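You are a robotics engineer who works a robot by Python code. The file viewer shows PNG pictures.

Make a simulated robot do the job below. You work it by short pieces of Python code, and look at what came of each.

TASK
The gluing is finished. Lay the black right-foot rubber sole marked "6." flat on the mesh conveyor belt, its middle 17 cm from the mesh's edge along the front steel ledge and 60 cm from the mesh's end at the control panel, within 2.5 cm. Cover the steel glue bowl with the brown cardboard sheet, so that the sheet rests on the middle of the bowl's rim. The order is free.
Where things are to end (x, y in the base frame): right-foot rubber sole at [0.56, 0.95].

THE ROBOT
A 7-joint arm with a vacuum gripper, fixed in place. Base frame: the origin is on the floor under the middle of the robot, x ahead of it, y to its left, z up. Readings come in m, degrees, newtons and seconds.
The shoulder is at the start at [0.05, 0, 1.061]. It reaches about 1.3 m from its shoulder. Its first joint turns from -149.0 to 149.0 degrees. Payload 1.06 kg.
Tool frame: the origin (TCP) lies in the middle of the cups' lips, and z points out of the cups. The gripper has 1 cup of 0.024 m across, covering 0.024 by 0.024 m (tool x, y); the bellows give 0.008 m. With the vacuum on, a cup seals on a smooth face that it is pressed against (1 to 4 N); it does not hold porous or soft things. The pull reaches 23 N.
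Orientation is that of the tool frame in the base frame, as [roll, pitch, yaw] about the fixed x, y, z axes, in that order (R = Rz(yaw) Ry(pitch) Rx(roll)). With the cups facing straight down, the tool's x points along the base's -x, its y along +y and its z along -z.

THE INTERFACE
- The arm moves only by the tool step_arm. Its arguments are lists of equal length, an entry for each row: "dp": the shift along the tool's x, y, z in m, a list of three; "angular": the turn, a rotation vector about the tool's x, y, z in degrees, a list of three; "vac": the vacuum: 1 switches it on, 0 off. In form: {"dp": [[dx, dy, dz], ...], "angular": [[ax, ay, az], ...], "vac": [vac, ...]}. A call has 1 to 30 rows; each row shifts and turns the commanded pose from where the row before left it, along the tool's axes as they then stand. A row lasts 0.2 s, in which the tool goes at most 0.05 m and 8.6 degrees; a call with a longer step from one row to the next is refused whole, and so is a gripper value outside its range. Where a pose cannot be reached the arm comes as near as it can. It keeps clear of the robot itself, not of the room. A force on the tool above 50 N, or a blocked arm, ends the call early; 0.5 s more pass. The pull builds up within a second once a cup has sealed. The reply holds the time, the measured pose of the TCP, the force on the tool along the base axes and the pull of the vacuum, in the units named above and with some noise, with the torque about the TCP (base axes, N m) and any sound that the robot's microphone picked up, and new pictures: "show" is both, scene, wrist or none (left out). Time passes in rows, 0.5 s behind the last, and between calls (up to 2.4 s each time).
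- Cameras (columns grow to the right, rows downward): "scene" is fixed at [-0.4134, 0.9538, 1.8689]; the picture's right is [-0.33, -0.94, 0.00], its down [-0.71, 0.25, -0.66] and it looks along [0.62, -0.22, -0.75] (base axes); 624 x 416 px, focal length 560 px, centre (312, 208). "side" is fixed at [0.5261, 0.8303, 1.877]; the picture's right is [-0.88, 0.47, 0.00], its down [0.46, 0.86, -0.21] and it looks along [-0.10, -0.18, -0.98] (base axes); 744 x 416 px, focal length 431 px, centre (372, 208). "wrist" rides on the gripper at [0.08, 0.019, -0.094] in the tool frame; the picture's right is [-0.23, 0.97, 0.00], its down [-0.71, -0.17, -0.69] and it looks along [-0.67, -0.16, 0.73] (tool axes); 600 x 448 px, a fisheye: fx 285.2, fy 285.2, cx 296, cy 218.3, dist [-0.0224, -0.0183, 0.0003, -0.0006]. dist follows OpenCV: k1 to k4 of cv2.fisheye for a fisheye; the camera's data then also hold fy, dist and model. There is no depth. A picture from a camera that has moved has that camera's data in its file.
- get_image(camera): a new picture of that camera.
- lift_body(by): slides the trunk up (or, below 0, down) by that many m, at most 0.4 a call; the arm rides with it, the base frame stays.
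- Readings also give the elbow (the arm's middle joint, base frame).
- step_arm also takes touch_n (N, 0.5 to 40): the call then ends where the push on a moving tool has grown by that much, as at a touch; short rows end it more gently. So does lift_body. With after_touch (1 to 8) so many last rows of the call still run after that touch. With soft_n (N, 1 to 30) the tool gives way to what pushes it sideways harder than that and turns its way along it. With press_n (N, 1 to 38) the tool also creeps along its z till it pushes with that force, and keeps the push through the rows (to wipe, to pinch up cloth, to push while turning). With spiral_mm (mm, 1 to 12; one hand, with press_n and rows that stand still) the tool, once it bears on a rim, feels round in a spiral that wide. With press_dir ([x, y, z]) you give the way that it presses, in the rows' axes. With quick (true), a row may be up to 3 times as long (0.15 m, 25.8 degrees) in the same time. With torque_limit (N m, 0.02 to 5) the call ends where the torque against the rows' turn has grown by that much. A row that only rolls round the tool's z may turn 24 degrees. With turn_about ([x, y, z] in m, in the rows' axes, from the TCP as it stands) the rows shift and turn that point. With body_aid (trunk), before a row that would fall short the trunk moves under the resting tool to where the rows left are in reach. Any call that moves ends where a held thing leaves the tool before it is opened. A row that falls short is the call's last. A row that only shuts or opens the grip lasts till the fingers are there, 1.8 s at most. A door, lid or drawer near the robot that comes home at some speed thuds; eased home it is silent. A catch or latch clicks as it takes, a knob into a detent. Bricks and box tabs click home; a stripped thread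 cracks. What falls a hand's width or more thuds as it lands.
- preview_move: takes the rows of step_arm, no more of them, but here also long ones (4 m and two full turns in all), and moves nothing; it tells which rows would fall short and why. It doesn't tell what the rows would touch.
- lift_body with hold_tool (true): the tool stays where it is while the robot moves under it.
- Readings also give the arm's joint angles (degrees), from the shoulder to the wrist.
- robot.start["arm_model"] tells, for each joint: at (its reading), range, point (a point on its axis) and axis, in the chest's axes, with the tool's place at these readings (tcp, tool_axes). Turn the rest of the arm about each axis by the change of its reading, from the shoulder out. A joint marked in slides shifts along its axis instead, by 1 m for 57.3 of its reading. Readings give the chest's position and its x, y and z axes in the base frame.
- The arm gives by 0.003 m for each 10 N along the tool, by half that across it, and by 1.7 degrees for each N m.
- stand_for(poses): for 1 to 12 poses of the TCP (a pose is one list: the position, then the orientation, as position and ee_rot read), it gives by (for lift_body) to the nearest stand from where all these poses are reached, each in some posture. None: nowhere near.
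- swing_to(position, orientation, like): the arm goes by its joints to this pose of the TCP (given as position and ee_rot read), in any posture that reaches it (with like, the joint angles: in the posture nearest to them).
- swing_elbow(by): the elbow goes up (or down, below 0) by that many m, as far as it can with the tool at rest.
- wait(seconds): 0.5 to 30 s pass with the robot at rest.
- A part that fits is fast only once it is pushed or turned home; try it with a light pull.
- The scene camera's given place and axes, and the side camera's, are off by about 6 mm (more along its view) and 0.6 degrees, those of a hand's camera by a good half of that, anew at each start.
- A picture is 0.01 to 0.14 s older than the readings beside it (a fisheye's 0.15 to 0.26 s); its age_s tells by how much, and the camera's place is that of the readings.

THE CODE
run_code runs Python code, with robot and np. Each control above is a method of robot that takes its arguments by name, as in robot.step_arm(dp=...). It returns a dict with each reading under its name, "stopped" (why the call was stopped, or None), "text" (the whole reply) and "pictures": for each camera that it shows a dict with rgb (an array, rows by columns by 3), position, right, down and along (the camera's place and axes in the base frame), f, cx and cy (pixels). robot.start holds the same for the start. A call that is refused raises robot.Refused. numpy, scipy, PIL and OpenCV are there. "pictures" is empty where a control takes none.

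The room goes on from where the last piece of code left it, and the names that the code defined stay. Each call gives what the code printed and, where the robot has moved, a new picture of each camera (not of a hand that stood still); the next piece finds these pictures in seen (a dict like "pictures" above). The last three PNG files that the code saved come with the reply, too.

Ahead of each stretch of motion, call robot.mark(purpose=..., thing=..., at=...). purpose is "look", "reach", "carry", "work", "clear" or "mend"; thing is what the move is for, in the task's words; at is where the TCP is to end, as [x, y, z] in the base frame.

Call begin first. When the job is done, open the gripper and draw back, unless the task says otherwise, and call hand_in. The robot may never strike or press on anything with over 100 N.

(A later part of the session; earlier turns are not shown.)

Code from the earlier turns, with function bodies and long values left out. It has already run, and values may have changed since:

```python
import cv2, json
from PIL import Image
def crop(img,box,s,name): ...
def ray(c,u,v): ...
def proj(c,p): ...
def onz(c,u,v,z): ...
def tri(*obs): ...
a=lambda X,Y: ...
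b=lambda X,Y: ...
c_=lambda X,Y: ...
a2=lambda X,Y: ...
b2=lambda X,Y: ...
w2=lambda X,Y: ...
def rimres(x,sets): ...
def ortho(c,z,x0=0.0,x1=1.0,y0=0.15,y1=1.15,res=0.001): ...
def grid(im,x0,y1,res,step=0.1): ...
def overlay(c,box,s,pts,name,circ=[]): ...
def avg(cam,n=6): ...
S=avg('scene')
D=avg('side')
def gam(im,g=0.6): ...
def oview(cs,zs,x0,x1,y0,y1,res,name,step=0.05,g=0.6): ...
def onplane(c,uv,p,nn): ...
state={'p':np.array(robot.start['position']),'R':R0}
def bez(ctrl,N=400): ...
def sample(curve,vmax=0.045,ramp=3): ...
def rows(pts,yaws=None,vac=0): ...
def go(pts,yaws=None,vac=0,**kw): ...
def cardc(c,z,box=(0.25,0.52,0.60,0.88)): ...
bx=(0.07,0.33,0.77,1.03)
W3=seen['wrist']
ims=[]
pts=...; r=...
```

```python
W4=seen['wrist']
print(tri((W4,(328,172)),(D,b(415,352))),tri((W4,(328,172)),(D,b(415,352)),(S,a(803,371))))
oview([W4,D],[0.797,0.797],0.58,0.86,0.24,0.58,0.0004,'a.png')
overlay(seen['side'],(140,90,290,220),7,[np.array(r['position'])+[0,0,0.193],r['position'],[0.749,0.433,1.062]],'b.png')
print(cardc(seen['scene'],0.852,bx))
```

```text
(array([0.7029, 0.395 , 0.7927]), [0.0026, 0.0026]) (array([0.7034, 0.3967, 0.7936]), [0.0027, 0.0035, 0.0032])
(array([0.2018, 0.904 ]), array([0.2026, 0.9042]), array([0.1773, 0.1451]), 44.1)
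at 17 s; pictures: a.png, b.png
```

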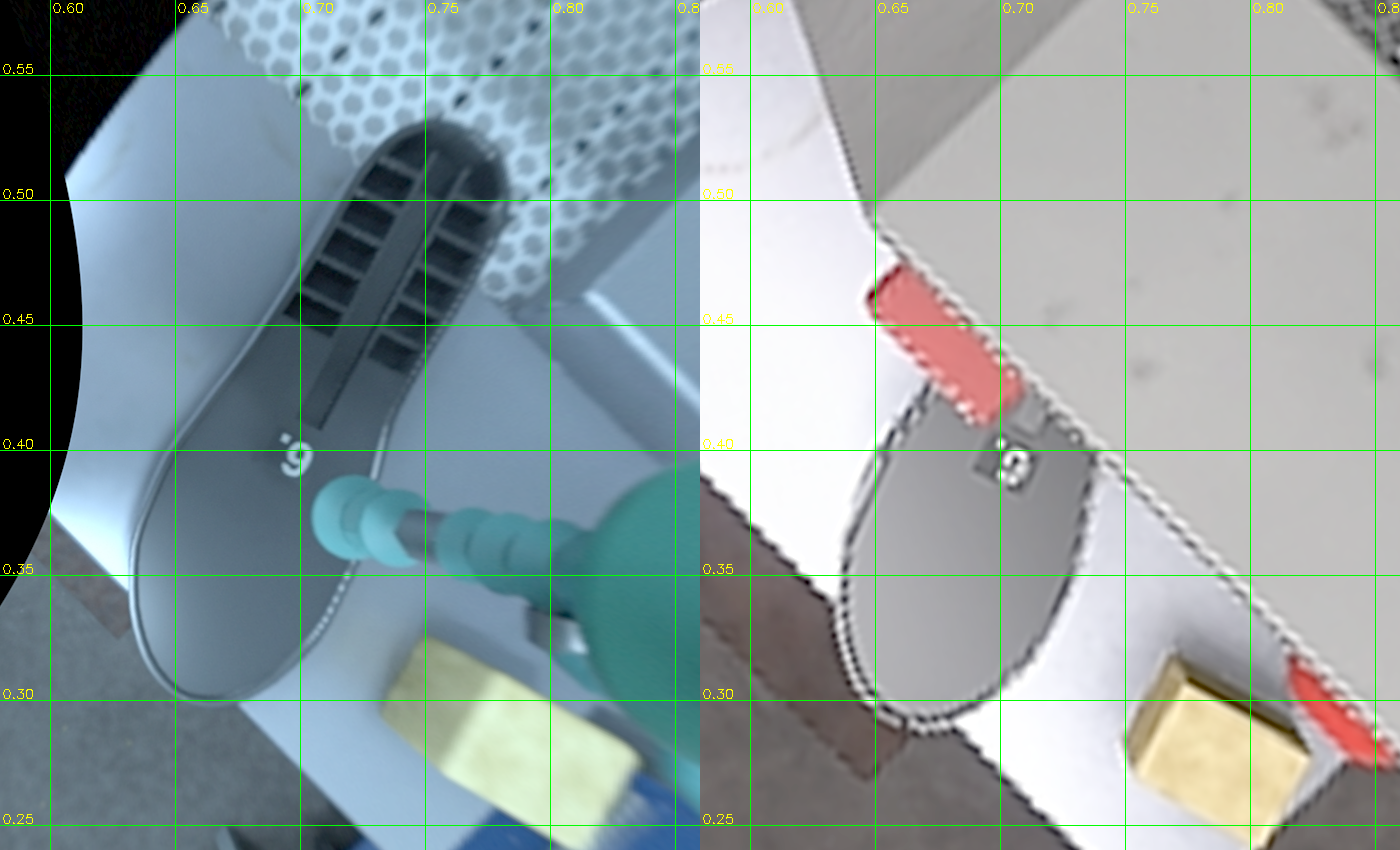

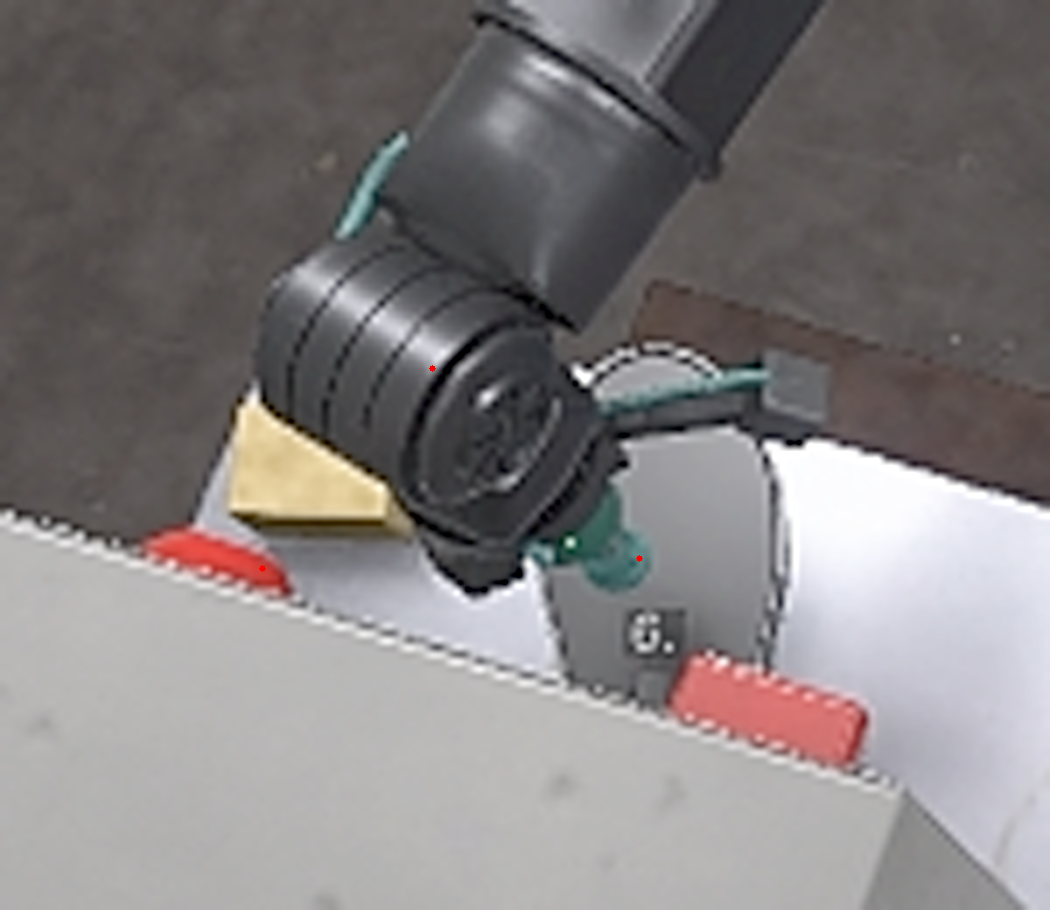

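```python
gx,gy=0.6955,0.3935
pts=[np.array([0.693,0.388,0.821]),np.array([gx,gy,0.811])]+[np.array([gx,gy,z]) for z in np.arange(0.808,0.7835,-0.003)]
r=go(pts,vac=[0,0]+[1]*(len(pts)-2),touch_n=3)
```

```text
clock: 19.8
position: [0.6972, 0.393, 0.7948]
ee_rot: [179.8, 0.2, -180.0]
ft_force: [-1.1, -0.9, -0.6]
torque: [0.12, -0.12, -0.03]
pull: 22.3
joint angles: [-31.4, 84.4, 8.0, 8.0, 0.0, -84.1, 31.3]
elbow: [0.6118, 0.3394, 0.9952]
joints allow a turn about the tool's z of: [140.0, -200.0]
trunk travel left (down, up): [-0.556, 0.154]
chest position: [0.0002, -0.0, 1.0607]
chest axes: [[1.0, 0.0, 0.0001], [0.0, 1.0, 0.0], [-0.0001, 0.0, 1.0]]
stopped in row 10: the force on the tool changed by as much as was asked; the commanded pose now lies on the row's line, as far along as the tool got
at 20 s; pictures: scene, wrist, side
```

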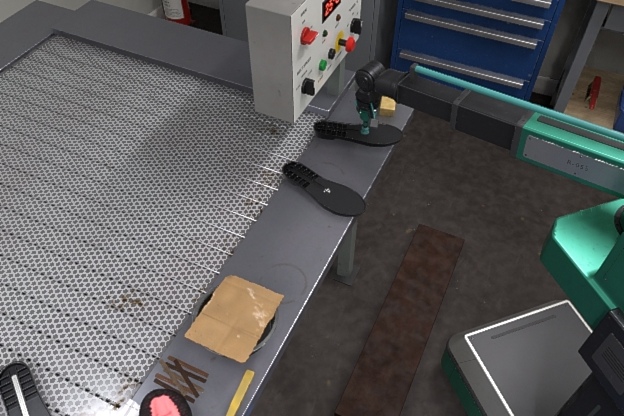

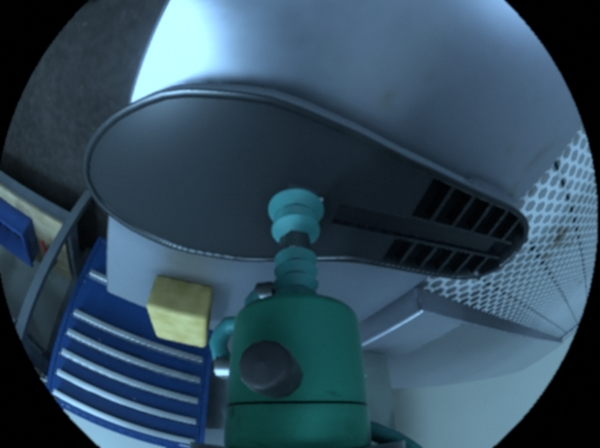

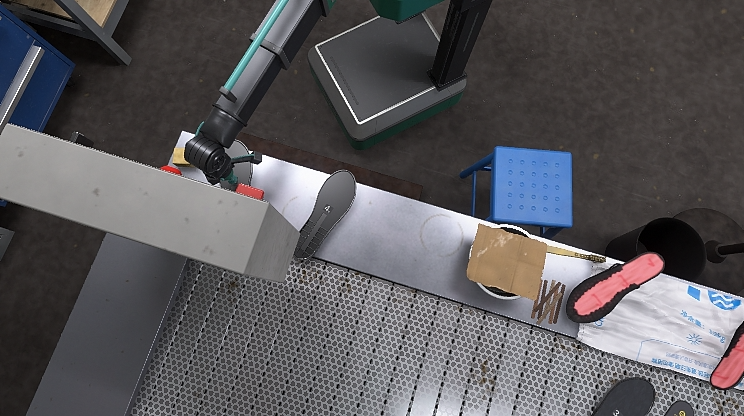

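```python
W5=seen['wrist']
state['p']=np.array([gx,gy,0.795]);p0=state['p']
pts,f=sample(bez([p0,p0+[0,0,0.04],[0.668,0.392,0.862]]),0.025,ramp=2)
robot.mark(purpose='carry',thing='right-foot rubber sole marked "6."',at=[0.55,0.93,0.79])
r=go(pts,vac=1)
```

```text
clock: 21.3
position: [0.6676, 0.3918, 0.861]
ee_rot: [-179.9, 0.0, -180.0]
ft_force: [-0.1, 1.0, -0.9]
torque: [-0.01, 0.02, 0.02]
pull: 23.0
joint angles: [-32.3, 89.5, 7.2, 7.2, -0.1, -89.5, 32.3]
elbow: [0.5821, 0.339, 1.0566]
joints allow a turn about the tool's z of: [140.0, -200.0]
trunk travel left (down, up): [-0.556, 0.154]
chest position: [0.0004, 0.0001, 1.0608]
chest axes: [[1.0, 0.0, -0.0001], [0.0, 1.0, -0.0001], [0.0001, 0.0001, 1.0]]
at 21 s; pictures: scene, wrist, side
```

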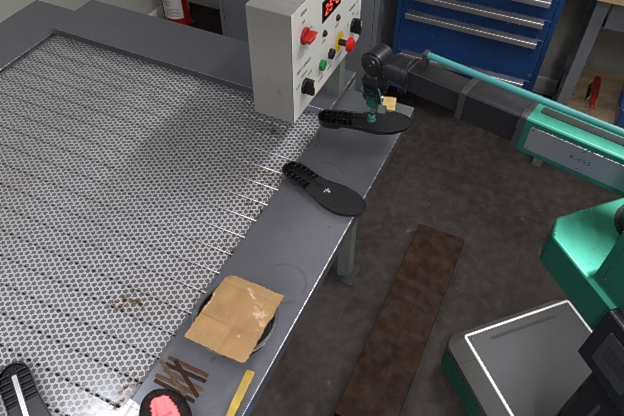

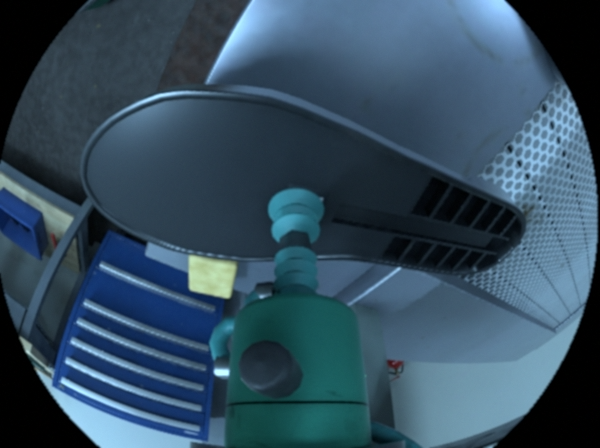

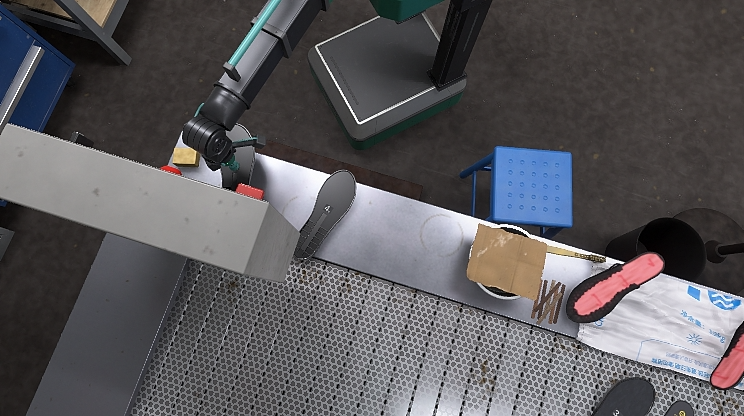

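```python
p0=state['p'];G=np.array([0.55,0.93,0.822])
cv_=bez([p0,[0.46,0.57,0.865],[0.32,0.64,0.86],[0.53,0.895,0.865],G])
pts,f=sample(cv_,0.04)
def segd(q,A,B):
    A=np.array(A);B=np.array(B);t=np.clip((q-A)@(B-A)/((B-A)@(B-A)),0,1);return np.linalg.norm(q-A-t*(B-A))
def pand(q): return min(segd(q,[0.594,0.641],[0.893,0.342]),segd(q,[0.594,0.641],[0.67,0.718]))
for q in pts: print(q.round(3),round(pand(q[:2]),3),round(pand(q[:2]+[0.08,-0.019]),3),round(pand(q[:2]+[0.08,0.019]),3))
A,_,_=rows(pts,None,1);print(robot.preview_move(**A)['text'])
```

```text
[0.661 0.398 0.862] 0.125 0.081 0.055
[0.646 0.411 0.862] 0.126 0.083 0.056
[0.624 0.429 0.863] 0.129 0.086 0.059
[0.594 0.454 0.863] 0.132 0.089 0.062
[0.565 0.48  0.863] 0.135 0.092 0.065
[0.536 0.506 0.863] 0.136 0.093 0.066
[0.509 0.534 0.863] 0.135 0.092 0.065
[0.485 0.564 0.863] 0.133 0.088 0.061
[0.465 0.597 0.862] 0.136 0.079 0.055
[0.451 0.633 0.862] 0.143 0.069 0.064
[0.444 0.671 0.861] 0.153 0.071 0.085
[0.445 0.71  0.859] 0.164 0.085 0.111
[0.453 0.748 0.858] 0.177 0.105 0.132
[0.465 0.784 0.855] 0.192 0.122 0.149
[0.481 0.819 0.852] 0.206 0.135 0.162
[0.5   0.853 0.848] 0.216 0.147 0.179
[0.52  0.885 0.842] 0.225 0.164 0.199
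[0.536 0.909 0.835] 0.233 0.18 0.217
[0.546 0.923 0.828] 0.24 0.192 0.229
[0.55  0.93  0.822] 0.244 0.197 0.234
every row is in reach
at 21 s; pictures: scene, wrist, side
```

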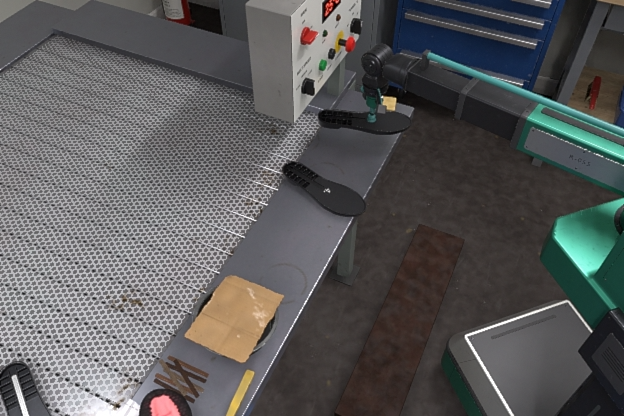

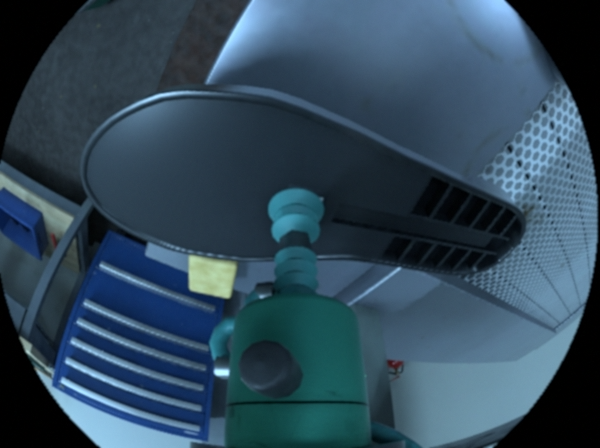

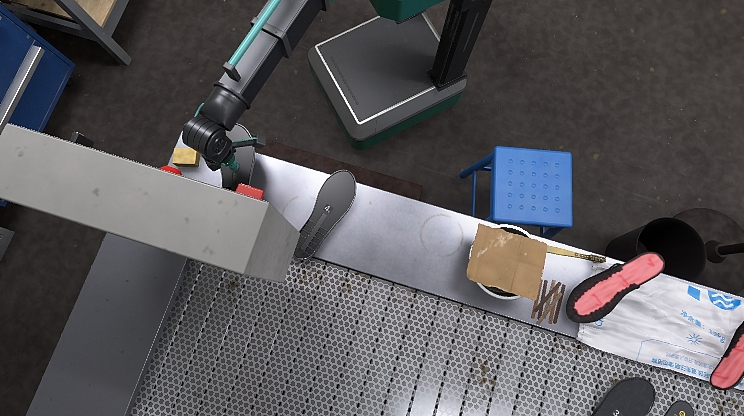

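```python
robot.mark(purpose='carry',thing='right-foot rubber sole marked "6."',at=[0.55,0.93,0.79])
r=go(pts,vac=1)
```

```text
clock: 25.8
position: [0.5486, 0.9293, 0.8208]
ee_rot: [179.8, 0.0, 180.0]
ft_force: [0.0, 0.8, -1.9]
torque: [-0.04, 0.01, 0.05]
pull: 22.3
joint angles: [-61.7, 87.4, 16.5, 16.5, 0.0, -87.2, 61.7]
elbow: [0.5018, 0.839, 1.0188]
joints allow a turn about the tool's z of: [110.0, -230.0]
trunk travel left (down, up): [-0.556, 0.154]
chest position: [0.0003, 0.0002, 1.0608]
chest axes: [[1.0, 0.0, 0.0], [0.0, 1.0, -0.0002], [0.0, 0.0002, 1.0]]
at 26 s; pictures: scene, wrist, side
```

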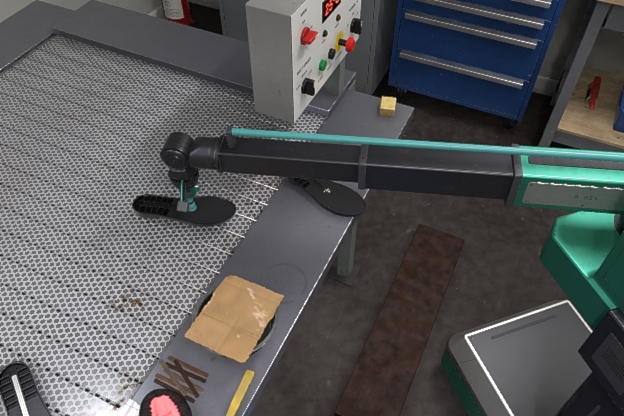

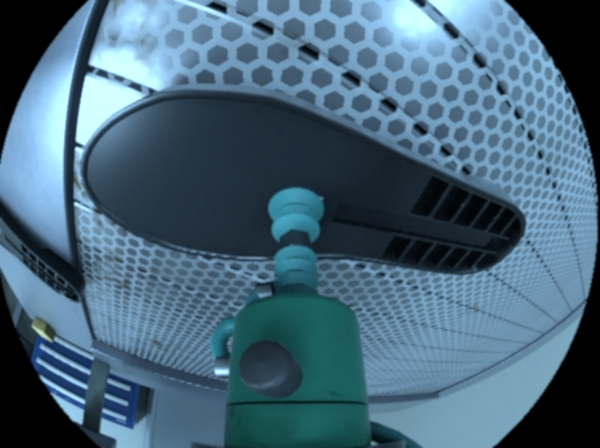

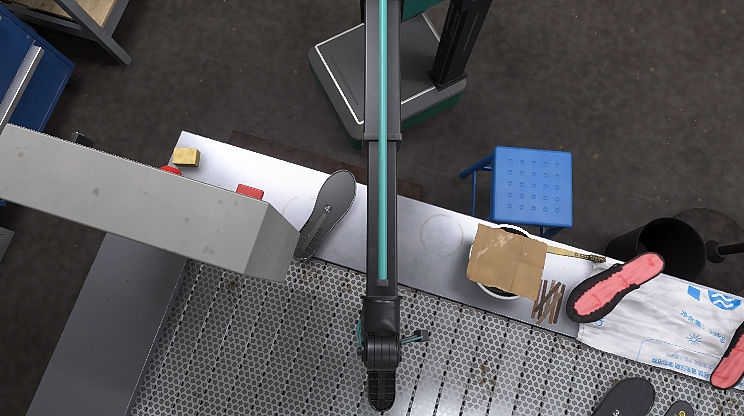

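```python
bs=(0.42,0.70,0.79,1.11)
ims=[]
for c in (seen['scene'],seen['side'],seen['wrist']):
    im=gam(ortho(c,0.821,*bs,0.0005),0.7).copy()
    cv2.circle(im,(int((0.56-bs[0])/0.0005),int((bs[3]-0.95)/0.0005)),50,(255,0,0),1)
    ims.append(grid(im,bs[0],bs[3],0.0005,0.05))
Image.fromarray(np.hstack(ims)).save('a.png')
crop(gam(W4['rgb'],0.7),(380,170,600,380),5,'b.png')
```

```text
at 26 s; pictures: a.png, b.png
```

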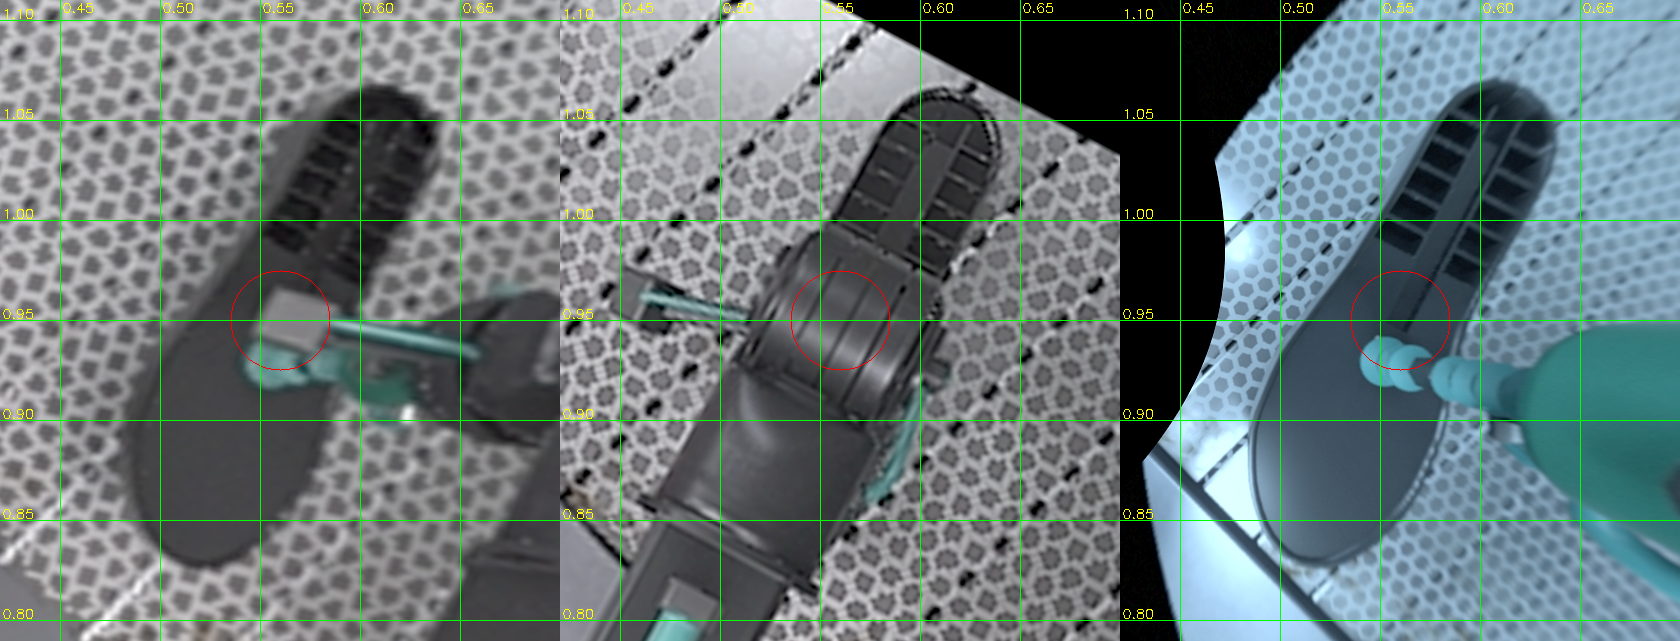

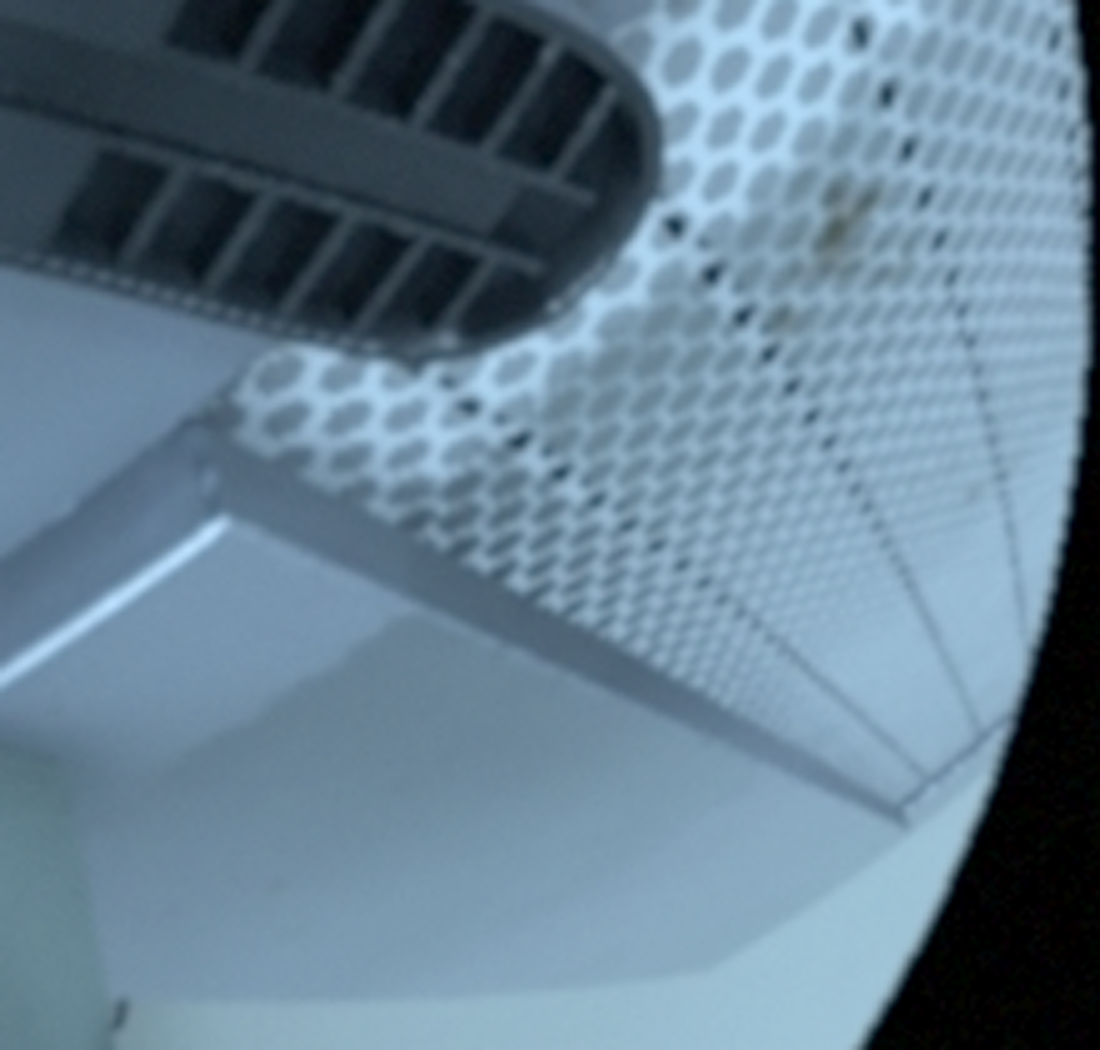

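```python
pts=[np.array([0.55,0.932,z]) for z in [0.816,0.811,0.806,0.802]+list(np.arange(0.799,0.7715,-0.003))]
r=go(pts,vac=1,touch_n=3.5)
```

```text
clock: 28.6
position: [0.5497, 0.9315, 0.7864]
ee_rot: [179.7, 0.5, 180.0]
ft_force: [0.1, 0.2, -0.3]
torque: [0.12, -0.07, 0.0]
pull: 23.1
joint angles: [-61.9, 85.6, 16.6, 16.6, -0.2, -85.1, 61.9]
elbow: [0.502, 0.8464, 0.9869]
joints allow a turn about the tool's z of: [110.0, -230.0]
trunk travel left (down, up): [-0.556, 0.154]
chest position: [0.0002, 0.0001, 1.0607]
chest axes: [[1.0, 0.0, 0.0001], [0.0, 1.0, 0.0], [-0.0001, 0.0, 1.0]]
stopped in row 11: the force on the tool changed by as much as was asked; the commanded pose now lies on the row's line, as far along as the tool got
at 29 s; pictures: scene, wrist, side
```

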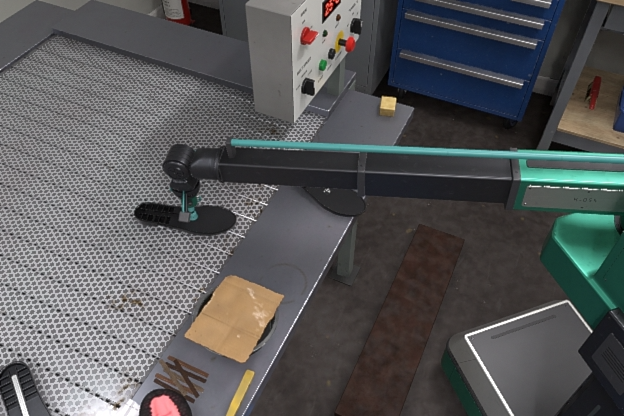

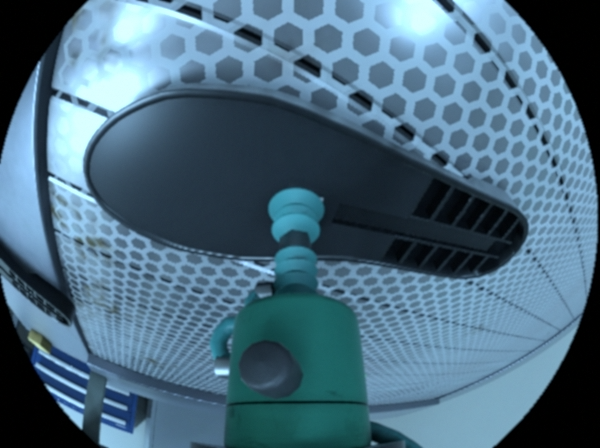

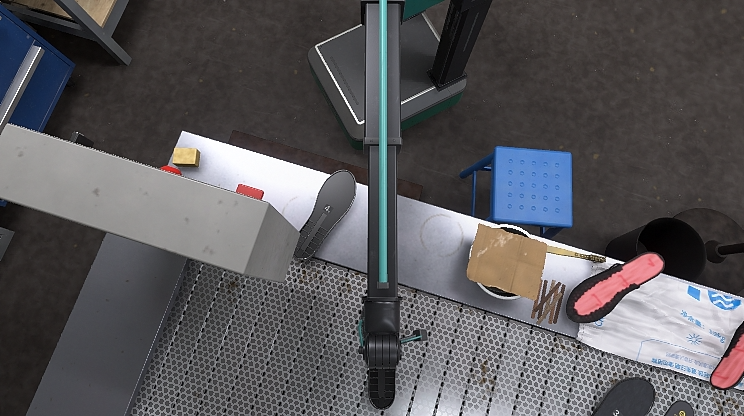

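```python
state['p']=np.array([0.55,0.932,0.7865]);p0=state['p'];G=np.array([0.45,0.79,0.94])
robot.mark(purpose='clear',thing='right-foot rubber sole marked "6."',at=G.tolist())
r=go([p0]*2,vac=0)
if r['pull']<1:
    pts,f=sample(bez([p0,p0+[0,0,0.12],G]),0.045,ramp=2)
    r=go(pts,vac=0)
S2=avg('scene',3);D2=avg('side',3)
ims=[]
for c in (S2,D2):
    im=gam(ortho(c,0.789,*bs,0.0005),0.7).copy()
    cv2.circle(im,(int((0.56-bs[0])/0.0005),int((bs[3]-0.95)/0.0005)),50,(255,0,0),1)
    ims.append(grid(im,bs[0],bs[3],0.0005,0.05))
Image.fromarray(np.hstack(ims)).save('a.png')
oview([S2,D2],[0.851,0.851],*bx,0.0005,'b.png',g=1)
Image.fromarray(np.hstack([cv2.absdiff(S['rgb'],S2['rgb']),cv2.absdiff(D['rgb'],D2['rgb'])])).save('c.png')
```

```text
clock: 29.5
position: [0.5502, 0.9315, 0.7863]
ee_rot: [179.9, -0.2, -180.0]
ft_force: [-0.3, -0.4, 0.1]
mean force: [-0.75, 0.01, 0.06]
torque: [0.02, 0.04, -0.01]
pull: 0.1
joint angles: [-61.8, 85.6, 16.6, 16.6, 0.2, -85.7, 61.7]
elbow: [0.5047, 0.8429, 0.9873]
joints allow a turn about the tool's z of: [110.0, -230.0]
trunk travel left (down, up): [-0.556, 0.154]
chest position: [0.0003, 0.0002, 1.0608]
chest axes: [[1.0, 0.0, 0.0], [0.0, 1.0, -0.0002], [0.0, 0.0002, 1.0]]
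clock: 31.6
position: [0.4511, 0.7896, 0.9411]
ee_rot: [179.9, -0.2, -180.0]
ft_force: [-0.3, 0.4, -0.2]
torque: [0.03, 0.0, 0.02]
pull: 0.0
joint angles: [-63.0, 94.7, 11.7, 11.7, 0.2, -94.8, 63.1]
elbow: [0.4042, 0.6981, 1.1241]
joints allow a turn about the tool's z of: [110.0, -230.0]
trunk travel left (down, up): [-0.556, 0.154]
chest position: [0.0003, 0.0003, 1.0608]
chest axes: [[1.0, 0.0, 0.0], [0.0, 1.0, -0.0003], [0.0, 0.0003, 1.0]]
at 32 s; pictures: scene, wrist, side, a.png, b.png, c.png
```

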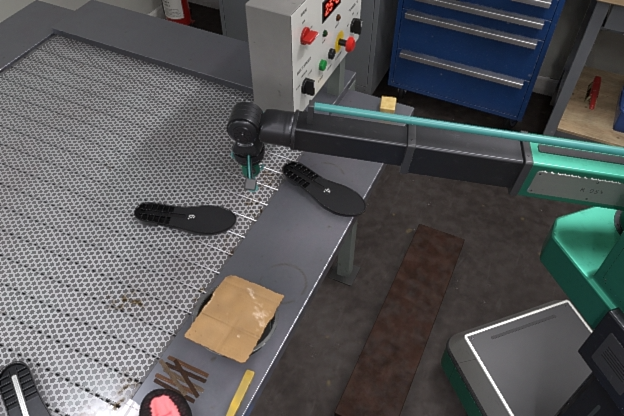

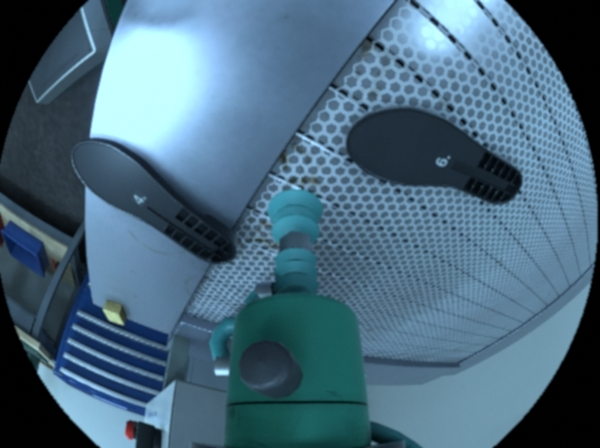

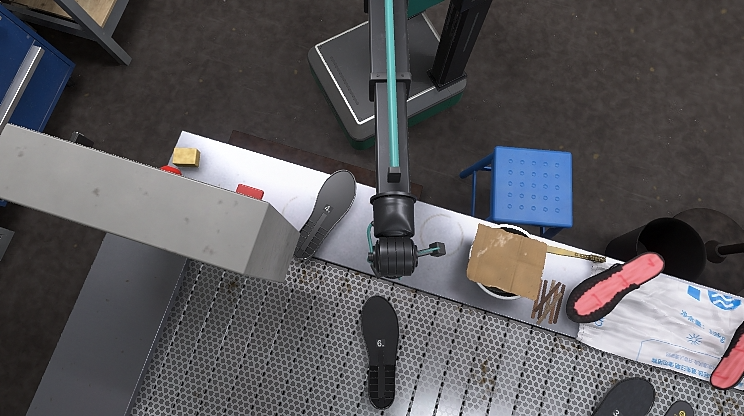

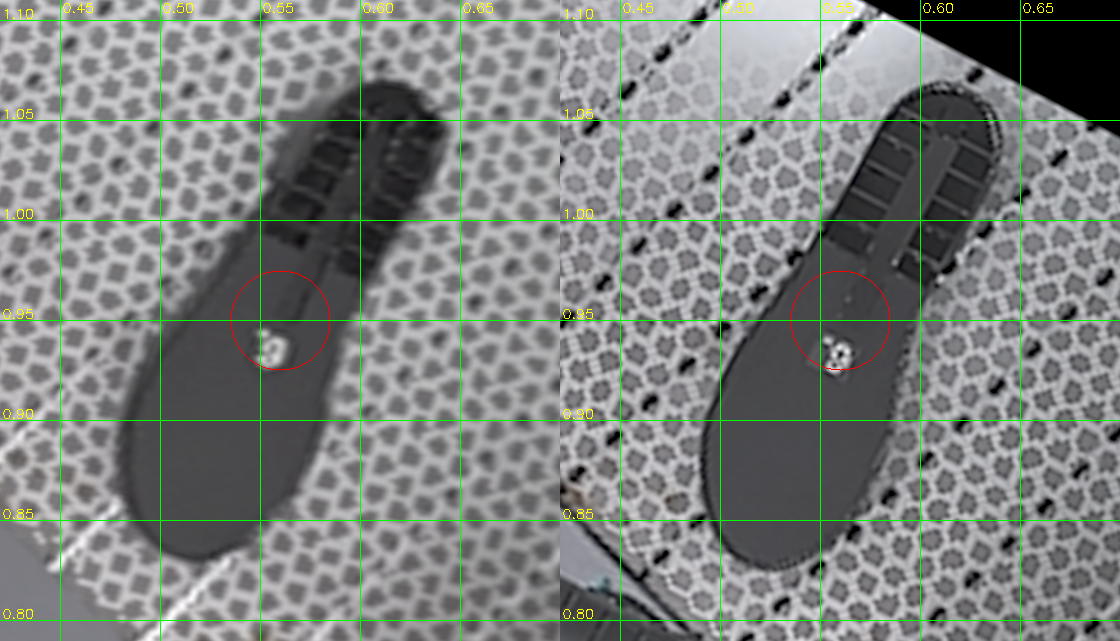

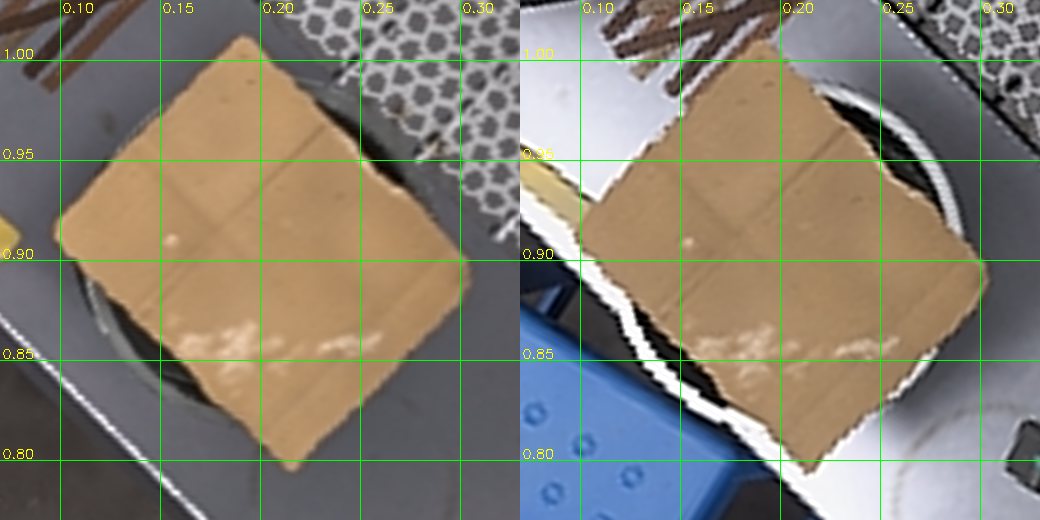

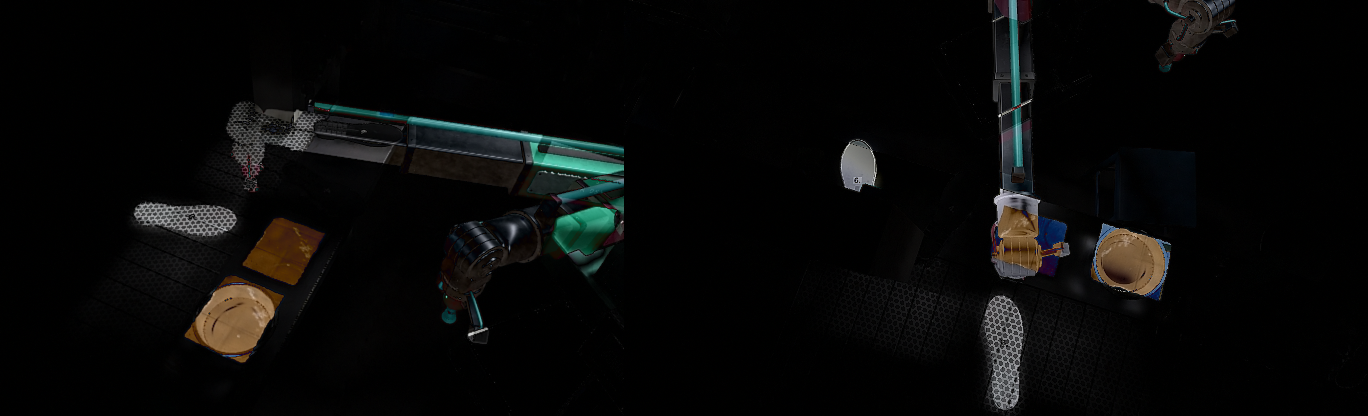

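Request:
hand_in()

```text
Handed in.
```

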